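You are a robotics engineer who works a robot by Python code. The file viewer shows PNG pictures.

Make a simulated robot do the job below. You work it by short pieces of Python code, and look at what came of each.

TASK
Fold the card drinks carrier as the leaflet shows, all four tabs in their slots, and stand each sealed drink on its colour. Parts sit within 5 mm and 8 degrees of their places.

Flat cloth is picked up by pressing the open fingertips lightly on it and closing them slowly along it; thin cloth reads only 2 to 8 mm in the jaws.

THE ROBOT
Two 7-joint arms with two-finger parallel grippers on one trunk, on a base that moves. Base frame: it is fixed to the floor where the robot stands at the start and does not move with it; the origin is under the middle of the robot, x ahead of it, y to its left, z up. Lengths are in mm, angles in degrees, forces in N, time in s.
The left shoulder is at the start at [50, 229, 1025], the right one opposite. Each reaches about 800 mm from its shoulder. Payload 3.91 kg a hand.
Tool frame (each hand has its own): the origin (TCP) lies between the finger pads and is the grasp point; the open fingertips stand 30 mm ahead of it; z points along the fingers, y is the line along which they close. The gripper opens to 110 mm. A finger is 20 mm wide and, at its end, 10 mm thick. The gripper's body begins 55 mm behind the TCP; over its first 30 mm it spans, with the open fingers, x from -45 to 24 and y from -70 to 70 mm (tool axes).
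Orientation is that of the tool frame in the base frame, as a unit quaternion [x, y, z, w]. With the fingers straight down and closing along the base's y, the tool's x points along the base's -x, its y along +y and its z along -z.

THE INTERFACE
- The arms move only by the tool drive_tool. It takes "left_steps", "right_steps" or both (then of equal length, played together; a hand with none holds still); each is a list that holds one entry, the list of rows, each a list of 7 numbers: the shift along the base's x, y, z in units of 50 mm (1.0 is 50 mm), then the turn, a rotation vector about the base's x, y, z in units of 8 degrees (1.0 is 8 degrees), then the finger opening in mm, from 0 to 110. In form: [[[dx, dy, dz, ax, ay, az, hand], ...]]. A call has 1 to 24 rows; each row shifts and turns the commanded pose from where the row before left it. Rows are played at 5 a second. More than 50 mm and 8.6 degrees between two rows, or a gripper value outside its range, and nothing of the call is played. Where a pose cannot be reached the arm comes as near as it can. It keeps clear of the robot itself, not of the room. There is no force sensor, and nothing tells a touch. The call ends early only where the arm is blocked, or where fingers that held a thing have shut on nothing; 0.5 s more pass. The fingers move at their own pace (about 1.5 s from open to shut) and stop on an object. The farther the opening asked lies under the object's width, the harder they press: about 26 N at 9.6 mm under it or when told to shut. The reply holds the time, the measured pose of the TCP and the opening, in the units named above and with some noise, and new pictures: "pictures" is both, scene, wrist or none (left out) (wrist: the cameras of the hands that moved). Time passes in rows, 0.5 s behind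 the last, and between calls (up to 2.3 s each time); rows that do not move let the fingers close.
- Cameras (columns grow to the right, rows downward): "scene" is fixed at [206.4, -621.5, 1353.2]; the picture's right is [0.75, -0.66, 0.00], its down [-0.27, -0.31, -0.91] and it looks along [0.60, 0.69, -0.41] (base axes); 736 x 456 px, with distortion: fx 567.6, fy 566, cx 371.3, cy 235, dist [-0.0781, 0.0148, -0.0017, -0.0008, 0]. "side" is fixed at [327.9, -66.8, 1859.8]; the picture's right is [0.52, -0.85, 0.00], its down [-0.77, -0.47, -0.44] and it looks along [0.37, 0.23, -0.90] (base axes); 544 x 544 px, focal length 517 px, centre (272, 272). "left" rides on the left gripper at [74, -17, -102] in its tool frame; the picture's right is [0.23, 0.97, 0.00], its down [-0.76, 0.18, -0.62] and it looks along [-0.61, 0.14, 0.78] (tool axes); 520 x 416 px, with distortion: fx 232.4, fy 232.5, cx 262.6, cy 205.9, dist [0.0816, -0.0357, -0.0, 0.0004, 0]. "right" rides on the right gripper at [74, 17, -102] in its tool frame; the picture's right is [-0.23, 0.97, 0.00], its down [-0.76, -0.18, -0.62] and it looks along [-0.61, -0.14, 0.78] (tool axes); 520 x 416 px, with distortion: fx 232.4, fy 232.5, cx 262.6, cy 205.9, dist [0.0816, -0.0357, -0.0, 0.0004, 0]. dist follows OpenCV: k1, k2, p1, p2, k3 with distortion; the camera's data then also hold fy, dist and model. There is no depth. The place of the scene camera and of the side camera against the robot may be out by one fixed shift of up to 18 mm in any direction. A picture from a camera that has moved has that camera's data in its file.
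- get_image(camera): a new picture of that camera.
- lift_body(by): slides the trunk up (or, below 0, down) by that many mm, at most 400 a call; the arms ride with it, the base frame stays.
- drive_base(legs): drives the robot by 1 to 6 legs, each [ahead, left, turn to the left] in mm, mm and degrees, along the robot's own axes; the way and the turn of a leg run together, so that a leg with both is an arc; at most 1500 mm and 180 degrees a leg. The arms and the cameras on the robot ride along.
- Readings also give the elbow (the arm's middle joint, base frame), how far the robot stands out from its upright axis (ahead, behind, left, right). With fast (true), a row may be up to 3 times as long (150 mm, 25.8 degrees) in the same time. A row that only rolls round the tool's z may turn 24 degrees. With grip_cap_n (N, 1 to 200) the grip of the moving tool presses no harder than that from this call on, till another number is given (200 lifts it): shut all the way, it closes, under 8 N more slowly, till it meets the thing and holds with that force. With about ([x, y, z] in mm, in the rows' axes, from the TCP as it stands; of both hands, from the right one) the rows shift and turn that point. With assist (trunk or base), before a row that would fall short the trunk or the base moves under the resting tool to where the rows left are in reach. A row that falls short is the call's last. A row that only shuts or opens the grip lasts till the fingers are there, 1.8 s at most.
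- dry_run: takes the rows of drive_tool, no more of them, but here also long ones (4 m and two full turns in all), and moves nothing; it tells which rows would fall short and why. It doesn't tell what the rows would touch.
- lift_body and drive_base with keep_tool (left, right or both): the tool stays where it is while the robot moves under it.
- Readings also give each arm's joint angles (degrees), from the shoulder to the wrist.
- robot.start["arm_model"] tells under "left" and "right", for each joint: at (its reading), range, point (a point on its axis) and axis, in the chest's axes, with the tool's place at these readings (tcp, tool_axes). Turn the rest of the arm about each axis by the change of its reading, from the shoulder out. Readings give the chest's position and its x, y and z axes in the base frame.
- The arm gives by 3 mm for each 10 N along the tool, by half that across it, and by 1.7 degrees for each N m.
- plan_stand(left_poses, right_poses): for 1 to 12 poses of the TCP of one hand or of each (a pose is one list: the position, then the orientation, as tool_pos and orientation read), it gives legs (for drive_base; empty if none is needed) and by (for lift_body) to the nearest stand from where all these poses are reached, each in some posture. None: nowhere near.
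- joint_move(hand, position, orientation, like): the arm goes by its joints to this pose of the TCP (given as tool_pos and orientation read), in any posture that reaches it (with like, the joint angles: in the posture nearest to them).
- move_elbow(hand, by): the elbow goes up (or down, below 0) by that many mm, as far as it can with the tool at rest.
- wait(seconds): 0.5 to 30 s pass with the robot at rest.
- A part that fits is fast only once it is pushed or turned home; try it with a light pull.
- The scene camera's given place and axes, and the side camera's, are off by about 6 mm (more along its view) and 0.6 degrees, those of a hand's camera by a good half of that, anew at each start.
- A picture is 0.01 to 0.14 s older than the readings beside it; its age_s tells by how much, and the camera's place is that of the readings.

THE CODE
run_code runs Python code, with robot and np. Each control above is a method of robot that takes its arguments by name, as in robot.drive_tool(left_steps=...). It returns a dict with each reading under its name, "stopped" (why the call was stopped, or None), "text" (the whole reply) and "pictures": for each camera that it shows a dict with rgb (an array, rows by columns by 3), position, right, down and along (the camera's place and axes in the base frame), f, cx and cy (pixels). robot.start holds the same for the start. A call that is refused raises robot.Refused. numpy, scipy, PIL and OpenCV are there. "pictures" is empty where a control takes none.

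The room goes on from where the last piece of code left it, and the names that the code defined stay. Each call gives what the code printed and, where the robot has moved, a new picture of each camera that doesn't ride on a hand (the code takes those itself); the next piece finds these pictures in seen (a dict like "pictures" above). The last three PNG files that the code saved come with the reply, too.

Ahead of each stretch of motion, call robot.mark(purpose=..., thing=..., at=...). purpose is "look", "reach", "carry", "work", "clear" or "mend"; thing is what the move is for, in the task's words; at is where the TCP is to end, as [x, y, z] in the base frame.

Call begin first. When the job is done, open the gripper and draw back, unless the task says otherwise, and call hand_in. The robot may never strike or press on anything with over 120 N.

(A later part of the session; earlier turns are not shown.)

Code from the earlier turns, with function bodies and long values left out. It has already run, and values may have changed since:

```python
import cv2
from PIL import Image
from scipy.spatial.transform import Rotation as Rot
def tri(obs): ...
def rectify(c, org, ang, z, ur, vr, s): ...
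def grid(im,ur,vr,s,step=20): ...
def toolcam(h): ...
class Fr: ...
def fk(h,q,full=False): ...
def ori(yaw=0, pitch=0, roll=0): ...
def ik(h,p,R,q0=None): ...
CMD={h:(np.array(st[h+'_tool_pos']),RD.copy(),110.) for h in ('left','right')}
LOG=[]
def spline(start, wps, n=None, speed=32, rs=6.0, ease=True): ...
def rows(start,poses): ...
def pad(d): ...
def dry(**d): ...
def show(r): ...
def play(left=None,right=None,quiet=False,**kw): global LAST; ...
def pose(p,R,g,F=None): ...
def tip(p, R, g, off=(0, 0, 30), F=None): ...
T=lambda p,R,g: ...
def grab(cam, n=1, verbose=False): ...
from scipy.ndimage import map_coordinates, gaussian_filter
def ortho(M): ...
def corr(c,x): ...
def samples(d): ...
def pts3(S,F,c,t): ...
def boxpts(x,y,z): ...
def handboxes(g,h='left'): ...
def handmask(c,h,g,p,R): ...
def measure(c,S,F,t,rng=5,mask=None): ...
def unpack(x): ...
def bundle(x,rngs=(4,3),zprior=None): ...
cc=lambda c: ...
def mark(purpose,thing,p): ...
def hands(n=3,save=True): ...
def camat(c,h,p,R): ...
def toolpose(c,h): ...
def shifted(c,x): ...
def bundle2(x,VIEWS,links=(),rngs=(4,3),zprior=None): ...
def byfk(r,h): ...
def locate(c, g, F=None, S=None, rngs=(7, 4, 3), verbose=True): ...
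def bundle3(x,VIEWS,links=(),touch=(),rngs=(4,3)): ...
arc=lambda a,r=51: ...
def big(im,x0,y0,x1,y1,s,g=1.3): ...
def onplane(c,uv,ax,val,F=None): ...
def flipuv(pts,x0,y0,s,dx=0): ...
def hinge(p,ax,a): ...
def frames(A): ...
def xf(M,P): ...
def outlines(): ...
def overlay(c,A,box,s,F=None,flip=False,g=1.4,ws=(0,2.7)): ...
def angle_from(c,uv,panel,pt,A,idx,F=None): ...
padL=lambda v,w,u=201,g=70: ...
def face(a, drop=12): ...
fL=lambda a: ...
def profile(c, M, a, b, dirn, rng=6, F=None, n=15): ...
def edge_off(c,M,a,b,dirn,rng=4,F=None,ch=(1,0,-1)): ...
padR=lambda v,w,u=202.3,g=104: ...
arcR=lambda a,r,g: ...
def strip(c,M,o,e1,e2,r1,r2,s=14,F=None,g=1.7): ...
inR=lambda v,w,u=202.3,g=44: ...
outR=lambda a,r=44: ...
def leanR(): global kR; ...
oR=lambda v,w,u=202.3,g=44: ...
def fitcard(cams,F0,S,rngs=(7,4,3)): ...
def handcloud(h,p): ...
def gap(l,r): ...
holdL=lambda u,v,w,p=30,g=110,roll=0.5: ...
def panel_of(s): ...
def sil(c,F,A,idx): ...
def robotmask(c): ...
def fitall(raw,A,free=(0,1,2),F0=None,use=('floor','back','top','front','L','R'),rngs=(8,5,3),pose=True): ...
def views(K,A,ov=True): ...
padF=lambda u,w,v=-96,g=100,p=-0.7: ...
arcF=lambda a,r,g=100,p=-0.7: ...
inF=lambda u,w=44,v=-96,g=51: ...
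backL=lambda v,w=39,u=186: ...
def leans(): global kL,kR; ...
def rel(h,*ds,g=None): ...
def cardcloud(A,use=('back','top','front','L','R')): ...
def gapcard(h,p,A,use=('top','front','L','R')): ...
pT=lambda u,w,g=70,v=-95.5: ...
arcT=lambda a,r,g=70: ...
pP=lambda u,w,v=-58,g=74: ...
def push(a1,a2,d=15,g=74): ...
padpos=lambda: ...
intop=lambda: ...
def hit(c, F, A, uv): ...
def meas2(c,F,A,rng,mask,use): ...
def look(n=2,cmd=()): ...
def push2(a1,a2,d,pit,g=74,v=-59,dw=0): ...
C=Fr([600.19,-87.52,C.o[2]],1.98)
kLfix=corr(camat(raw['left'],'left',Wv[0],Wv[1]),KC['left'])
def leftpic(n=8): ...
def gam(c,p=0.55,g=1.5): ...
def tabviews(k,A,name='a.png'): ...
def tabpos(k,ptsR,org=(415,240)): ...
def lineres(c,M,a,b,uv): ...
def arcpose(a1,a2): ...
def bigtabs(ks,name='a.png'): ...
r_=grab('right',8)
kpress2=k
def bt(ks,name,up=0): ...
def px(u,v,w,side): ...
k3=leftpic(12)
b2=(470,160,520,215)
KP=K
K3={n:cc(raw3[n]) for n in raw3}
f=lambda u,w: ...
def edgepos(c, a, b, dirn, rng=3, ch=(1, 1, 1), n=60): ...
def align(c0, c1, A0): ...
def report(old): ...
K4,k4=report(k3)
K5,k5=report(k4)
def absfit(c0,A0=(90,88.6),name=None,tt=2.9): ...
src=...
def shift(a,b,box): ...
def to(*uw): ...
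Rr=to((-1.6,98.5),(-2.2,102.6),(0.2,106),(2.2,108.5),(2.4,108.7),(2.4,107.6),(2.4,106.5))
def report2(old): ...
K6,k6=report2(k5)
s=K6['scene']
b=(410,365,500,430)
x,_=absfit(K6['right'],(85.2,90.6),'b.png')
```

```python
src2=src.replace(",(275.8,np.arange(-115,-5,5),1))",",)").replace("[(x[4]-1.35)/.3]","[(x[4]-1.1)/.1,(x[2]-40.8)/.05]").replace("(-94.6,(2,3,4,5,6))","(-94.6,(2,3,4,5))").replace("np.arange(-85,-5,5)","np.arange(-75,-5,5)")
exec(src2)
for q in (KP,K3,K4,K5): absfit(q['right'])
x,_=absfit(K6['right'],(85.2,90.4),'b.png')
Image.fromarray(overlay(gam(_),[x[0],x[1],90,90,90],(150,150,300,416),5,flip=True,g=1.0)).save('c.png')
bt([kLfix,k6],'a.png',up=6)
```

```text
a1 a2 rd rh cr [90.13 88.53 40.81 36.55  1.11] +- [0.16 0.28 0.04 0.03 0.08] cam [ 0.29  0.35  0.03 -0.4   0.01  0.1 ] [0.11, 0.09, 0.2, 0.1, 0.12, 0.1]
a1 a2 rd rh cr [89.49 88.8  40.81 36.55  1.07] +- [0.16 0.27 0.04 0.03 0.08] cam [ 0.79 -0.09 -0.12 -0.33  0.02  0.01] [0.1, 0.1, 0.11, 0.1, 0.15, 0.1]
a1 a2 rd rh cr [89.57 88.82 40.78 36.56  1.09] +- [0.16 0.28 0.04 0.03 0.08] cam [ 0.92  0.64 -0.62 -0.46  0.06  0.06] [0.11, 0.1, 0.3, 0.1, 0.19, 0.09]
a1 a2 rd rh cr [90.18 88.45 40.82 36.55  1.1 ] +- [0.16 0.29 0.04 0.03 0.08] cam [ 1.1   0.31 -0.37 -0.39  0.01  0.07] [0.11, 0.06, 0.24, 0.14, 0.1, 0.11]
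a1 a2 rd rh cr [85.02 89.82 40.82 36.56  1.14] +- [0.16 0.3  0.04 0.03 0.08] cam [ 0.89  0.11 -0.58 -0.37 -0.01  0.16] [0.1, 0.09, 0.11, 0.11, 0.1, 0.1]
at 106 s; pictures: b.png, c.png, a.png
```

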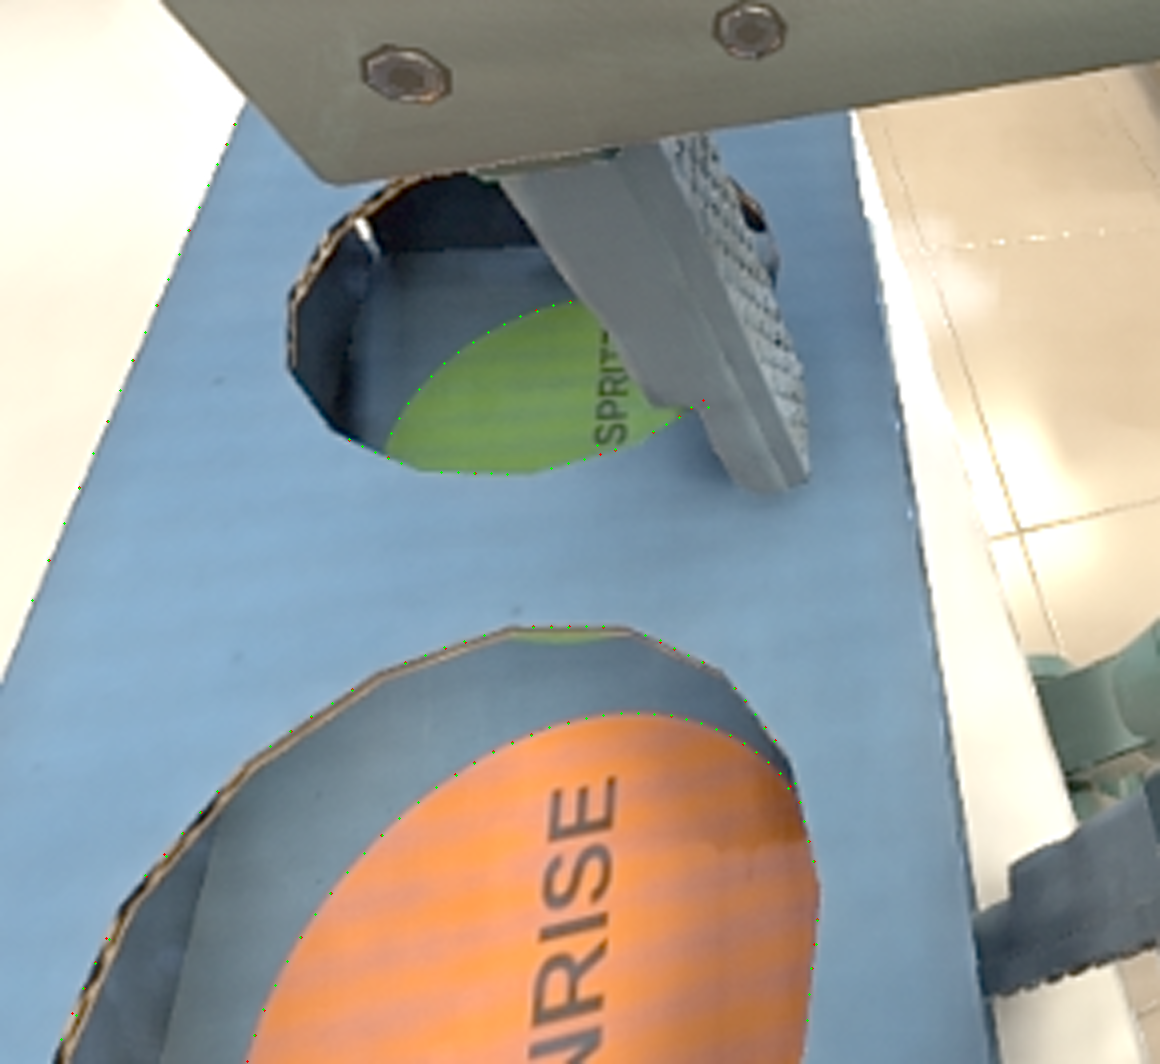

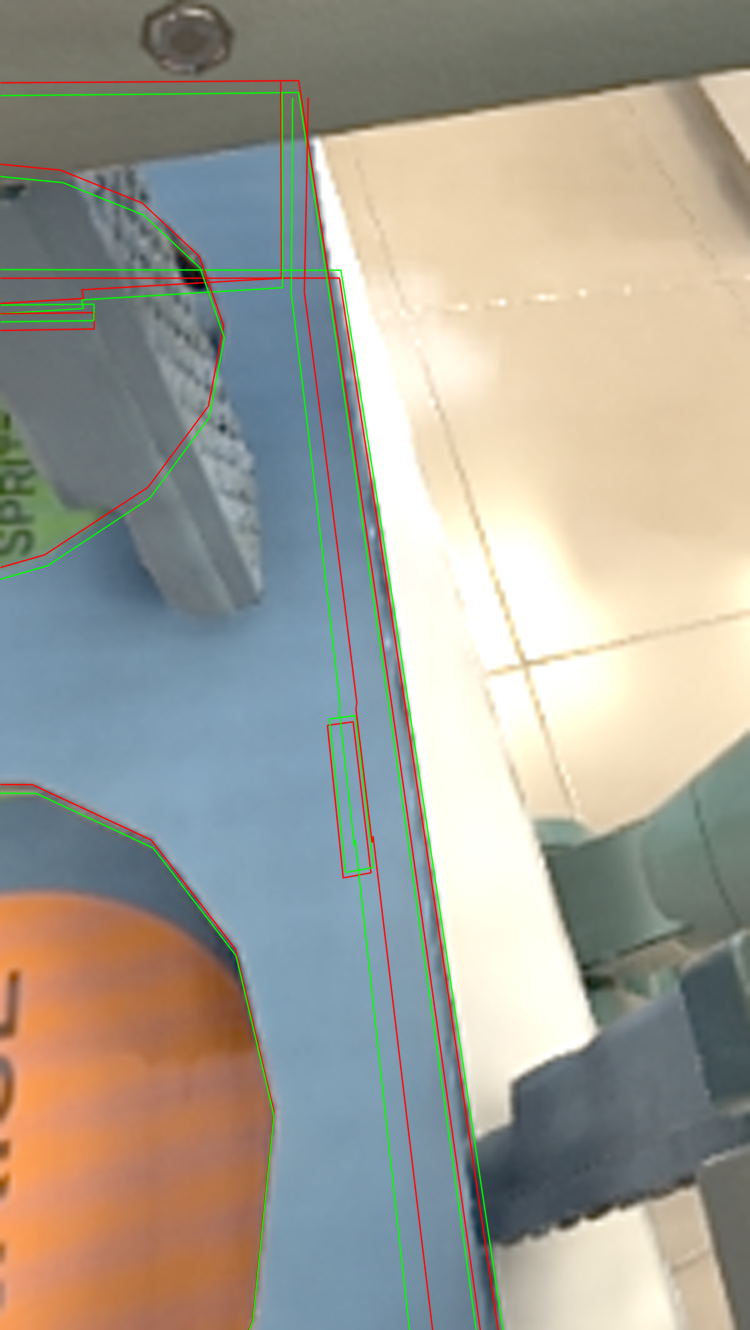

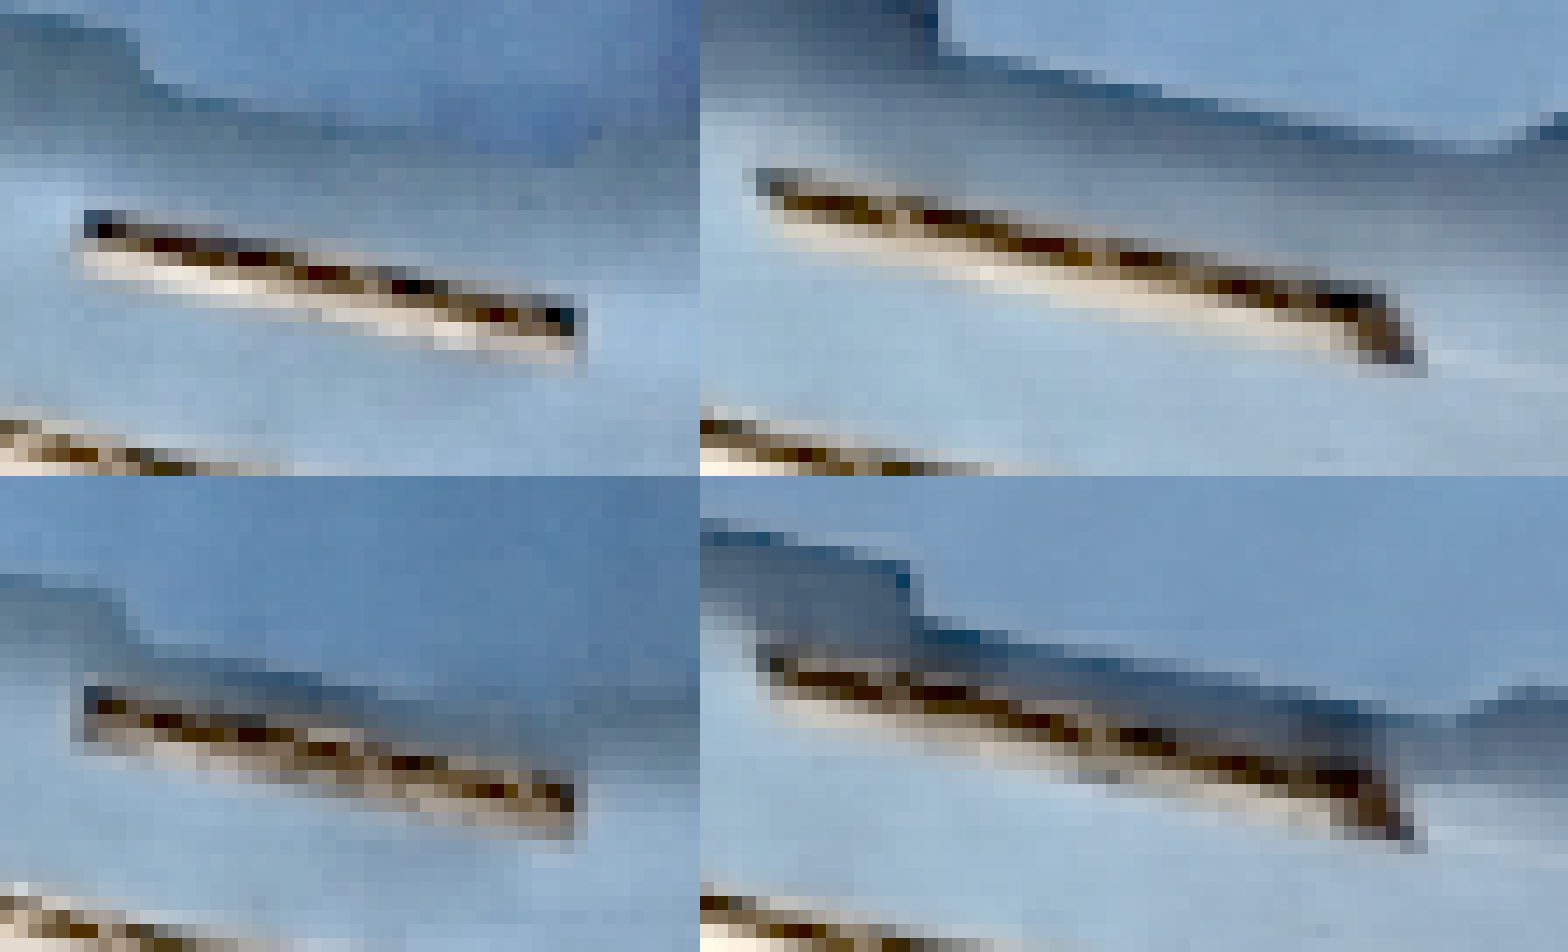

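```python
Rr=to((1.9,106.9),(1.4,107.0))
mark('work','card drinks carrier: centre the tabs over their slots',Rr)
r=play(right=Rr)
K7,k7=report2(k6)
x,_=absfit(K7['right'],(85.5,89.6))
print(align(K6['right'],K7['right'],[85,90.2,90,90,90]))
def tabshift(a,b,box=(432,250,448,262),guess=(0,0)):
    x0,y0,x1,y1=box; f=lambda q: gaussian_filter(gam(q)['rgb'][::-1,::-1,2],.7).astype(np.float32)
    W=np.array([[1,0,x0+guess[0]],[0,1,y0+guess[1]]],np.float32); cv2.findTransformECC(f(a)[y0:y1,x0:x1].copy(),f(b),W,cv2.MOTION_TRANSLATION,(3,100,1e-6),None,1); d=(W[:,2]-[x0,y0])*14
    return d,np.linalg.solve([[-7.9,13.4],[-18.8,-14.4]],d)
print('tab shift px, (du,dw)',tabshift(k6,k7))
bt([k6,k7],'a.png',up=6)
s=K7['scene']; b=(410,365,500,430)
Image.fromarray(np.hstack([big(gam(q['scene'])['rgb'],*b,9,1.2) for q in (K6,K7)])).save('c.png')
```

```text
left tcp [-8.54 68.26 31.75] err [ 0.01 -0.54  7.44] rot [-0.4  -0.86  0.16] grip 109.9 q [ 118.   18. -102.  126.  -81.   74.  -79.]
right tcp [  1.96 -62.18 105.95] err [ 0.56 -3.58 -1.05] rot [-0.05 -0.21  0.15] grip 73.9 q [ 131.   36. -111.  117.  -44.   84.  -15.]
t 106.3 stopped None chest [280.4, -74.4, 1023.2]
rear edge 3.76
a1 a2 rd rh cr [85.3  89.01 40.82 36.56  1.18] +- [0.16 0.3  0.04 0.03 0.08] cam [-0.08  0.94 -0.42 -0.21  0.02  0.01] [0.09, 0.08, 0.09, 0.15, 0.1, 0.1]
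[-0.27  0.03  0.57 -0.1  -0.04 -0.07  0.1  -0.18]
tab shift px, (du,dw) (array([13.04, -7.49]), array([-0.24,  0.83]))
at 106 s; pictures: scene, side, a.png, c.png
```

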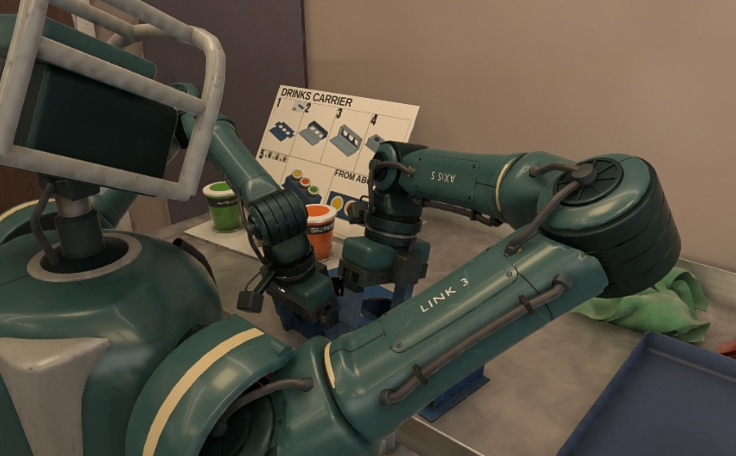

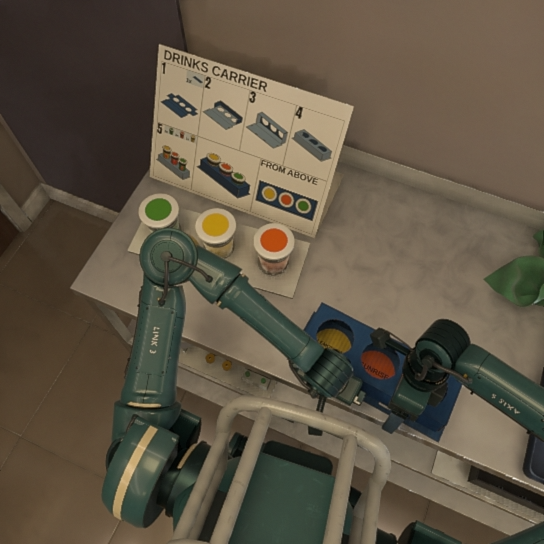

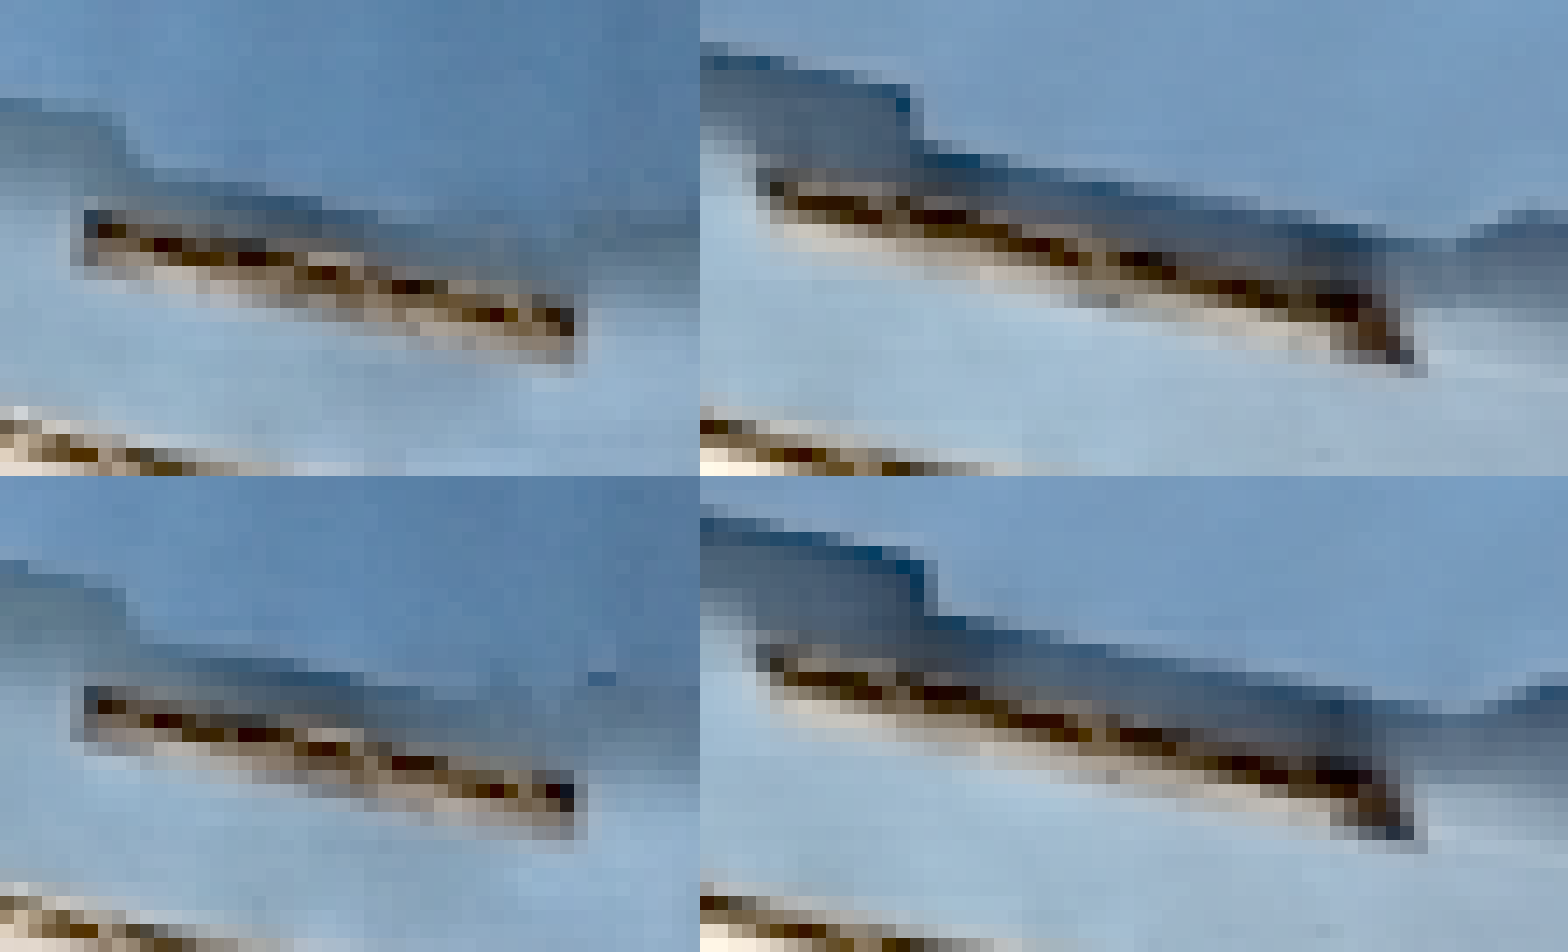

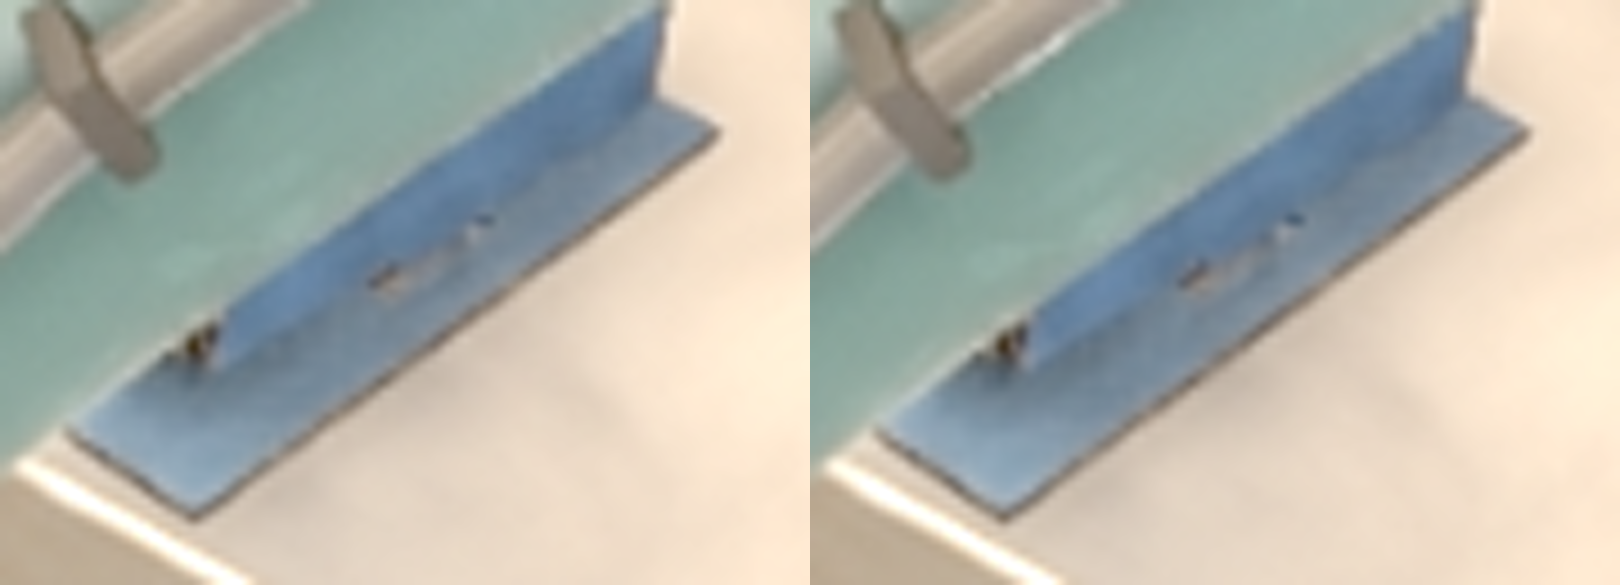

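```python
Rr=to((0.7,106.2),(-0.4,104.8),(-1.5,103.3),(-2.2,102.4))
mark('work','card drinks carrier: roll the tabs down to their slots',Rr)
r=play(right=Rr)
K8,k8=report2(k7)
x,_=absfit(K8['right'],(88,89.6))
print('wall edge',edgepos(k8,[9.4,70,7.4],[9.4,110,7.4],[0,0,1],3.5)+2,edgepos(k8,[9.4,20,7.4],[9.4,32,7.4],[0,0,1],3.5)+2)
bt([k7,k8,k3],'a.png',up=6)
Image.fromarray(np.hstack([big(gam(q['scene'])['rgb'],*b,9,1.2) for q in (K7,K8)])).save('c.png')
```

```text
left tcp [-8.54 68.26 31.75] err [ 0.01 -0.54  7.44] rot [-0.4  -0.86  0.16] grip 109.9 q [ 118.   18. -102.  126.  -81.   74.  -79.]
right tcp [ -3.25 -59.7  101.15] err [-1.05 -1.1  -1.25] rot [-0.25 -0.2  -0.15] grip 74.0 q [ 130.   36. -111.  118.  -45.   83.  -14.]
t 107.6 stopped None chest [280.4, -74.5, 1023.2]
rear edge 0.05
a1 a2 rd rh cr [89.18 89.4  40.78 36.54  1.05] +- [0.16 0.28 0.04 0.03 0.08] cam [ 0.58 -0.26 -0.34 -0.39  0.07  0.02] [0.1, 0.09, 0.2, 0.09, 0.16, 0.1]
wall edge 1.71 1.5
at 108 s; pictures: scene, side, a.png, c.png
```

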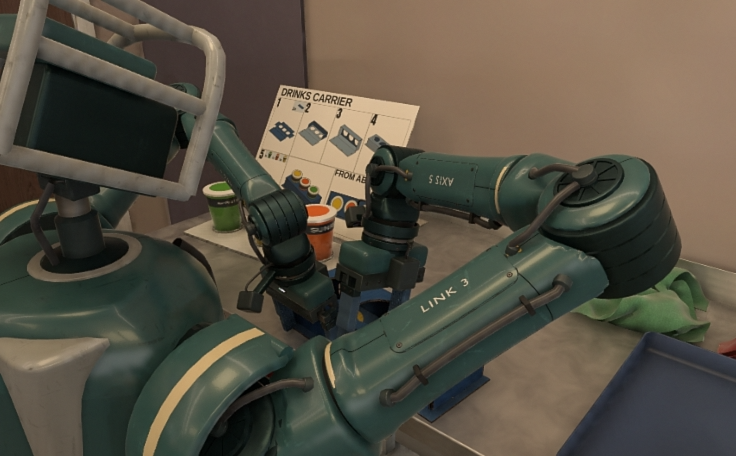

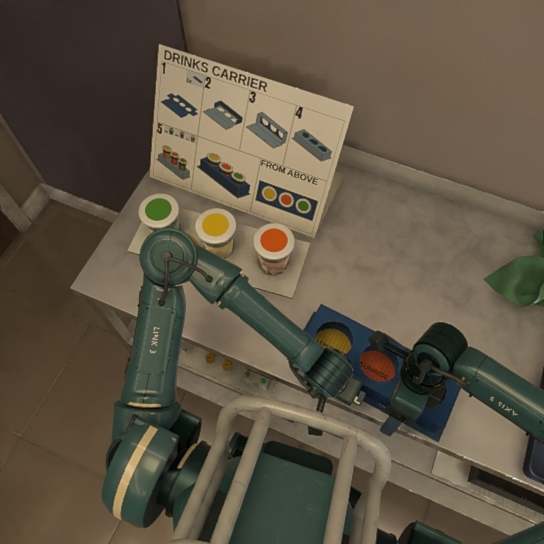

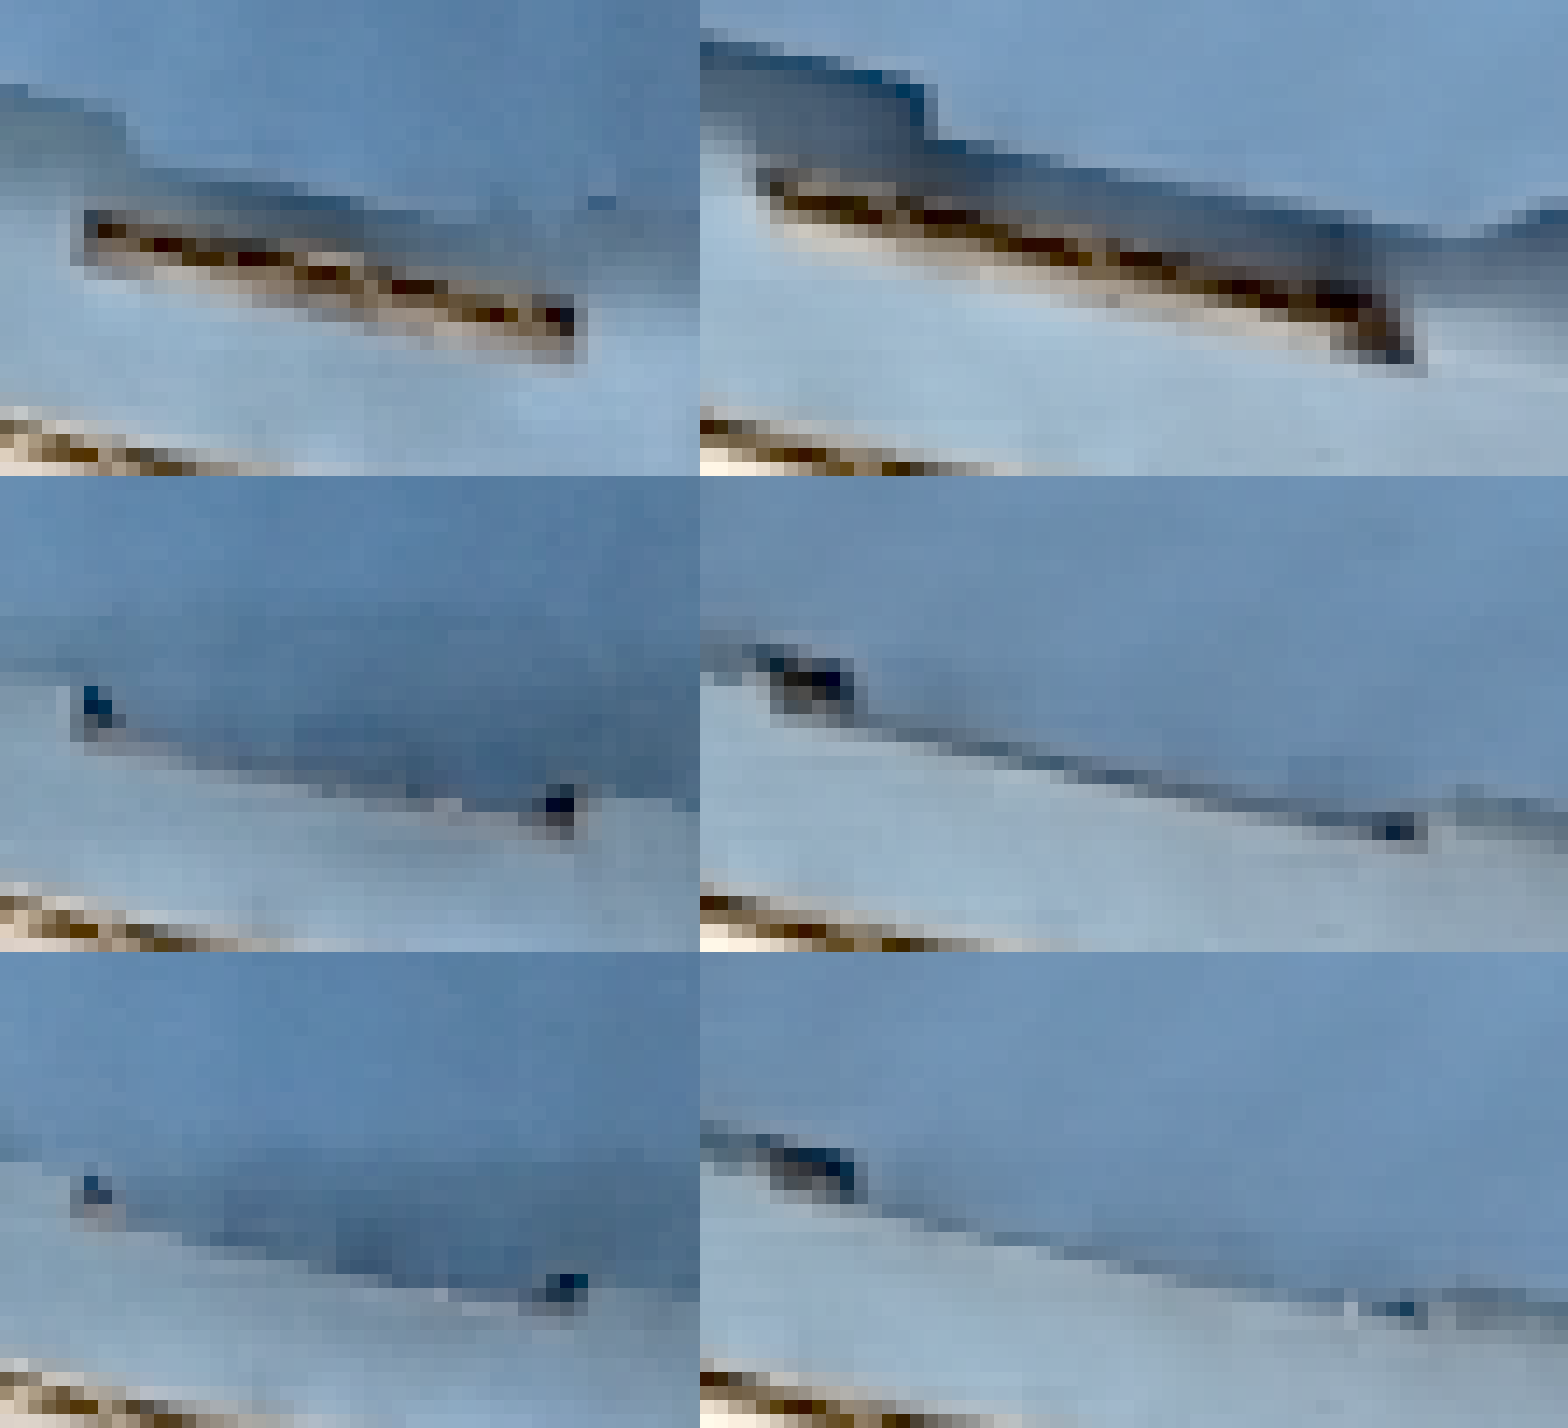

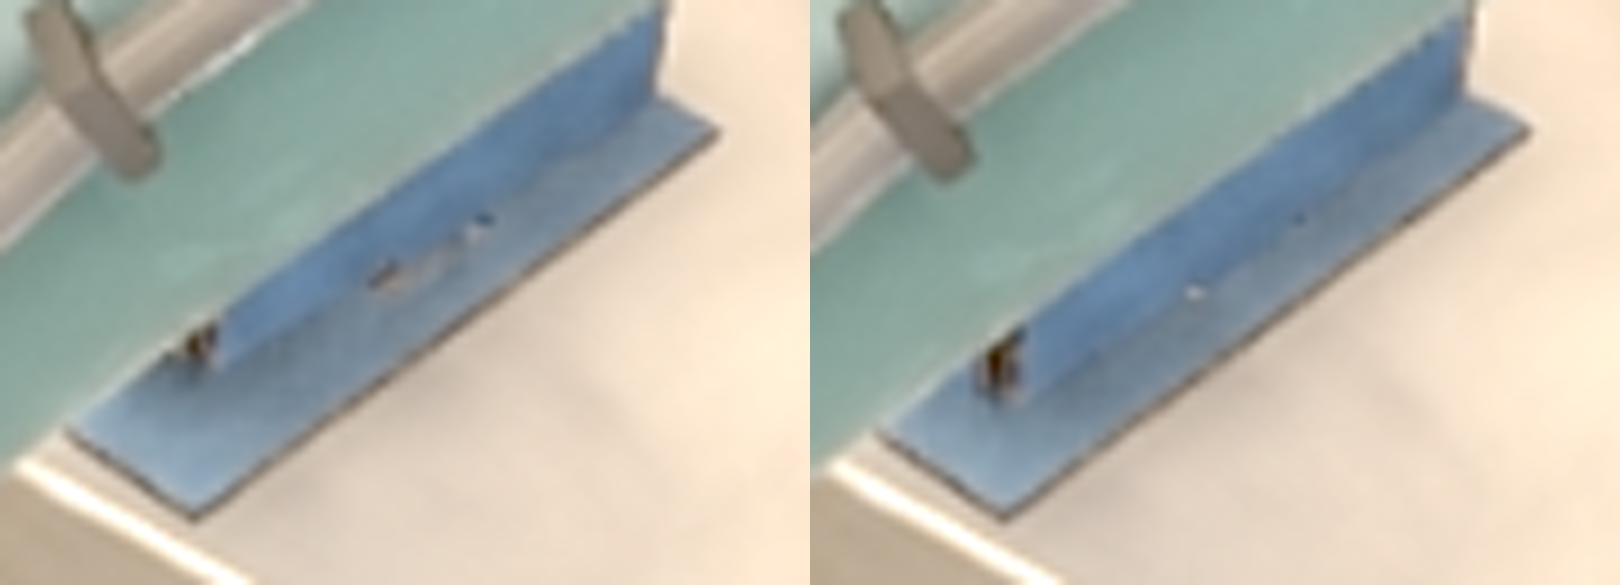

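```python
Rr=to((-2.5,101.6),(-3.1,100.4),(-3.7,98.8),(-4.1,96.8),(-4.3,95.0))
mark('work','card drinks carrier: press the four tabs home',Rr)
r=play(right=Rr)
K9,k9=report2(k8)
x,_=absfit(K9['right'],(90,89.6))
print('wall edge',edgepos(k9,[9.4,70,5.4],[9.4,110,5.4],[0,0,1],3.5),edgepos(k9,[9.4,20,5.4],[9.4,32,5.4],[0,0,1],3.5))
print(align(KP['right'],K9['right'],[90,88.7,90,90,90]))
bt([k8,k9,kpress2],'a.png',up=6)
Image.fromarray(np.hstack([big(gam(q['scene'])['rgb'],*b,9,1.2) for q in (K8,K9)])).save('c.png')
Image.fromarray(np.hstack([big(gam(q)['rgb'][::-1,::-1],*b2,12,1.3) for q in (kpress2,k8,k9)])).save('b.png')
```

```text
left tcp [-8.54 68.26 31.75] err [ 0.01 -0.54  7.44] rot [-0.4  -0.86  0.16] grip 109.9 q [ 118.   18. -102.  126.  -81.   74.  -79.]
right tcp [ -4.48 -60.36  97.15] err [-0.18 -1.76  2.15] rot [-0.33 -0.77 -0.06] grip 73.7 q [ 130.   36. -112.  119.  -46.   82.  -13.]
t 108.9 stopped None chest [280.1, -74.6, 1023.4]
rear edge -1.84
a1 a2 rd rh cr [90.98 89.07 40.81 36.52  1.07] +- [0.16 0.29 0.04 0.03 0.08] cam [ 0.21  0.63 -0.3  -0.35  0.03  0.1 ] [0.1, 0.09, 0.21, 0.12, 0.11, 0.09]
wall edge -3.82 -3.9
[-0.15  0.55 -2.27 -0.15 -0.12 -0.15  0.81  0.68]
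at 109 s; pictures: scene, side, a.png, c.png, b.png
```

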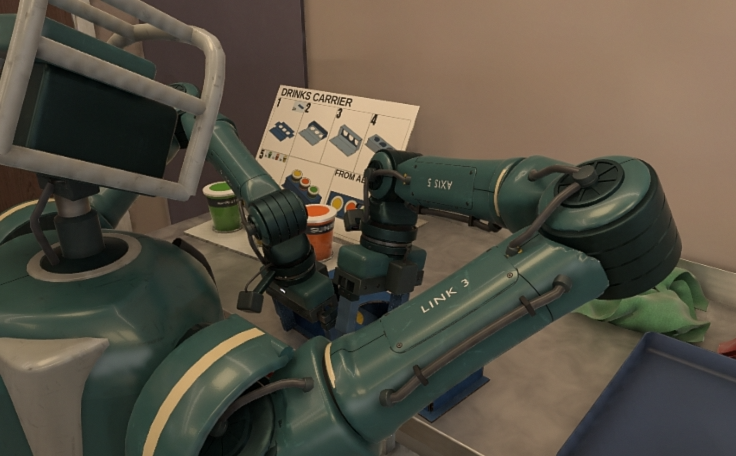

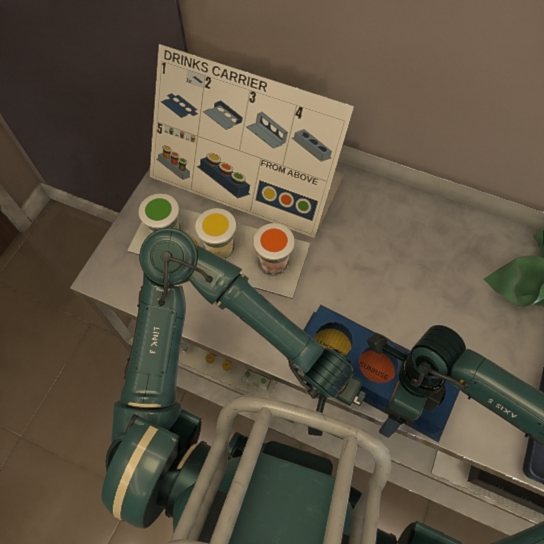

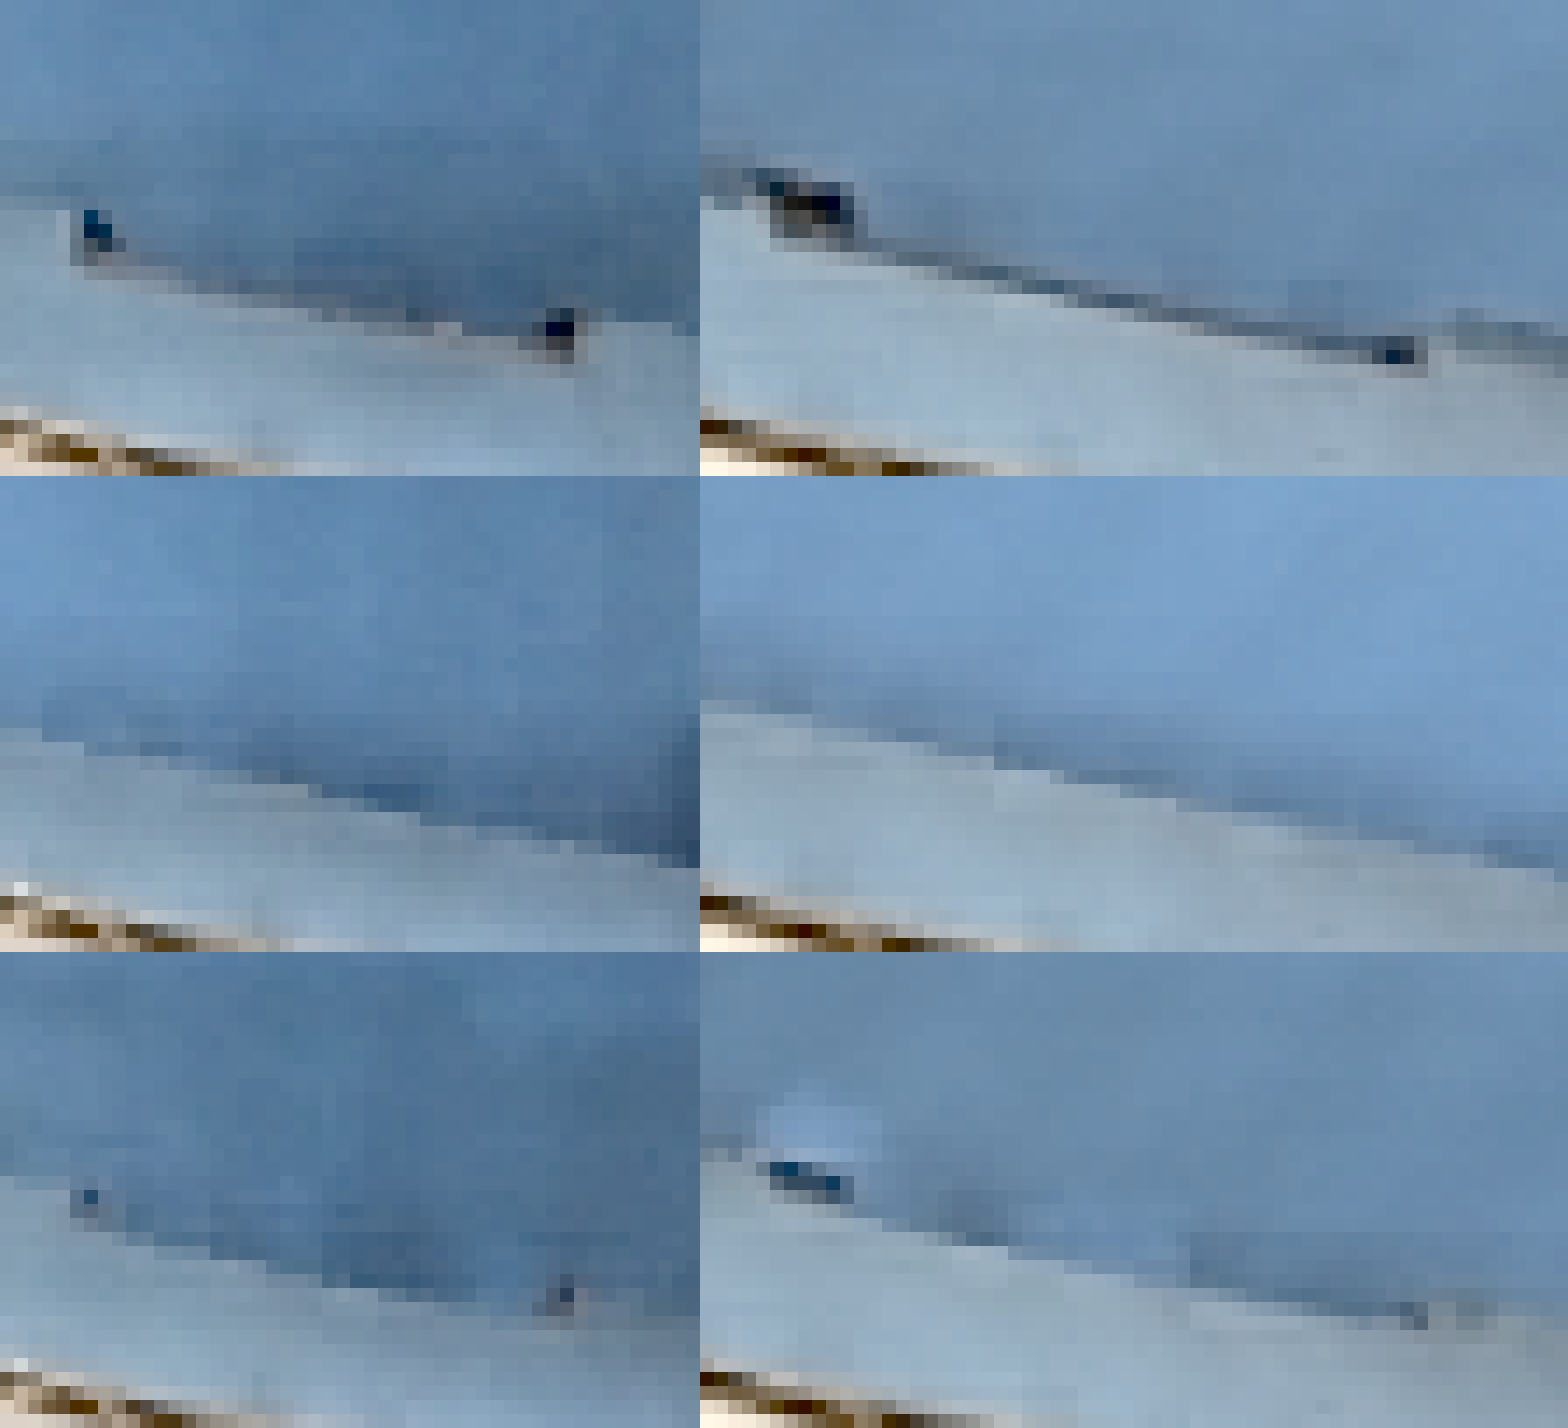

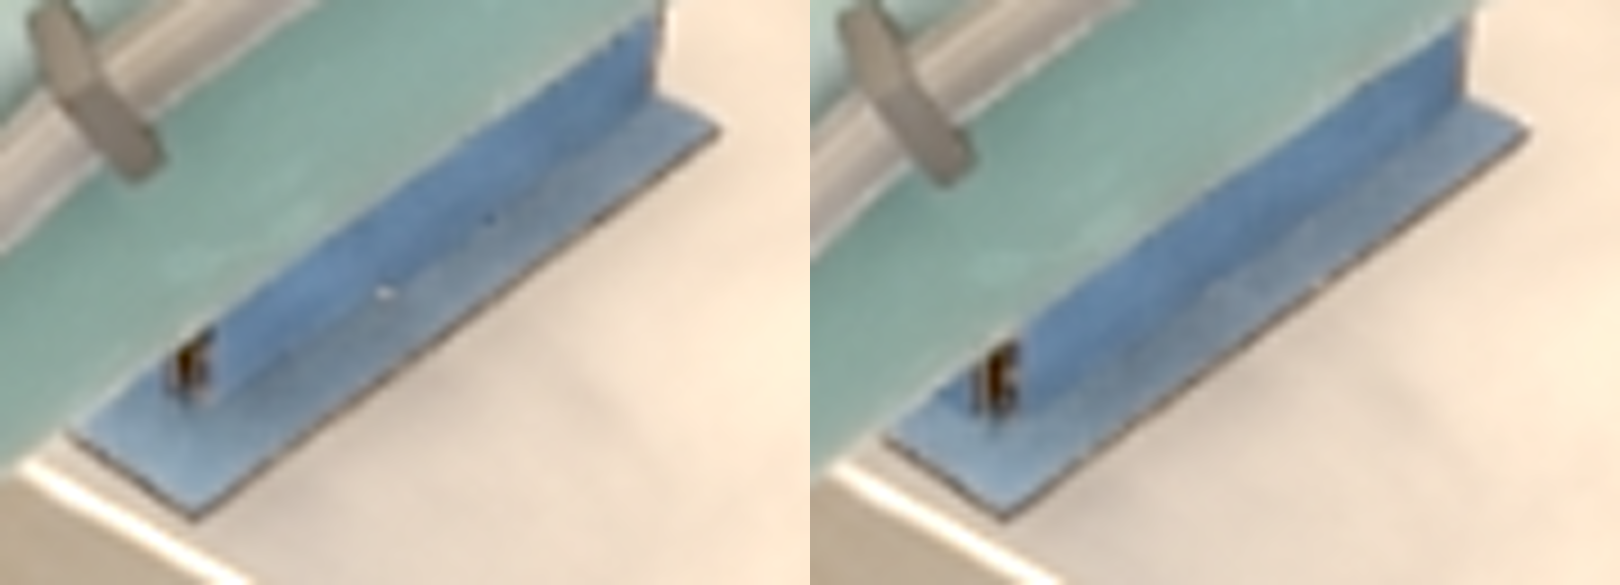

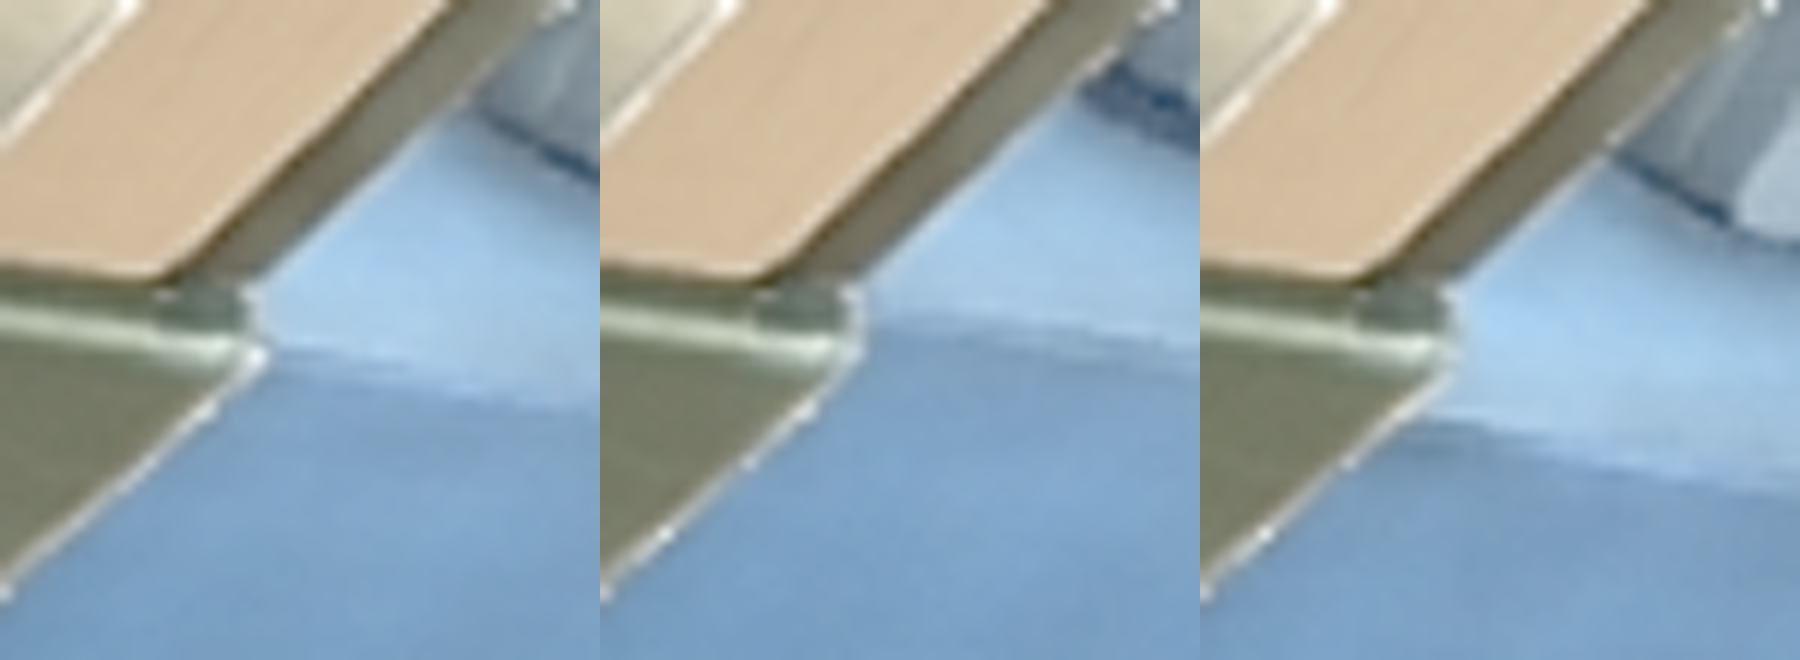

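```python
Rr=to((-4.4,92.5),(-4.6,90.0),(-4.6,90.0),(-4.2,94.5),(-3.6,99),(-2.9,101.6))
mark('work','card drinks carrier: push the tabs home and check that they hold',Rr)
r=play(right=Rr)
K10,k10=report2(k9)
x,_=absfit(K10['right'],(90,89.6))
we=lambda k:(edgepos(k,[9.4,70,3.4],[9.4,110,3.4],[0,0,1],4)+3.4,edgepos(k,[9.4,20,3.4],[9.4,32,3.4],[0,0,1],4)+3.4)
print('wall edge',we(k9),we(k10))
print(align(K9['right'],K10['right'],[91,89.1,90,90,90]))
bt([k9,k10],'a.png',up=6)
Image.fromarray(np.hstack([big(gam(q['scene'])['rgb'],*b,9,1.2) for q in (K9,K10)])).save('c.png')
Image.fromarray(np.hstack([big(gam(q)['rgb'][::-1,::-1],*b2,12,1.3) for q in (k8,k9,k10)])).save('b.png')
```

```text
left tcp [-8.54 68.26 31.75] err [ 0.01 -0.54  7.44] rot [-0.4  -0.86  0.16] grip 109.9 q [ 118.   18. -102.  126.  -81.   74.  -79.]
right tcp [ -4.05 -59.68 100.15] err [-1.15 -1.08 -1.45] rot [-0.23 -0.2   0.01] grip 73.8 q [ 130.   36. -111.  118.  -45.   83.  -14.]
t 110.3 stopped None chest [280.5, -74.4, 1023.0]
rear edge -1.09
a1 a2 rd rh cr [90.46 88.81 40.82 36.54  1.13] +- [0.16 0.3  0.04 0.03 0.08] cam [ 1.29  0.18 -0.99 -0.26  0.03  0.04] [0.09, 0.11, 0.19, 0.19, 0.13, 0.1]
wall edge (2.58, 2.56) (2.81, 3.38)
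[ 0.4   0.61  2.02  0.05  0.55  0.13 -0.57  0.04]
at 110 s; pictures: scene, side, a.png, c.png, b.png
```

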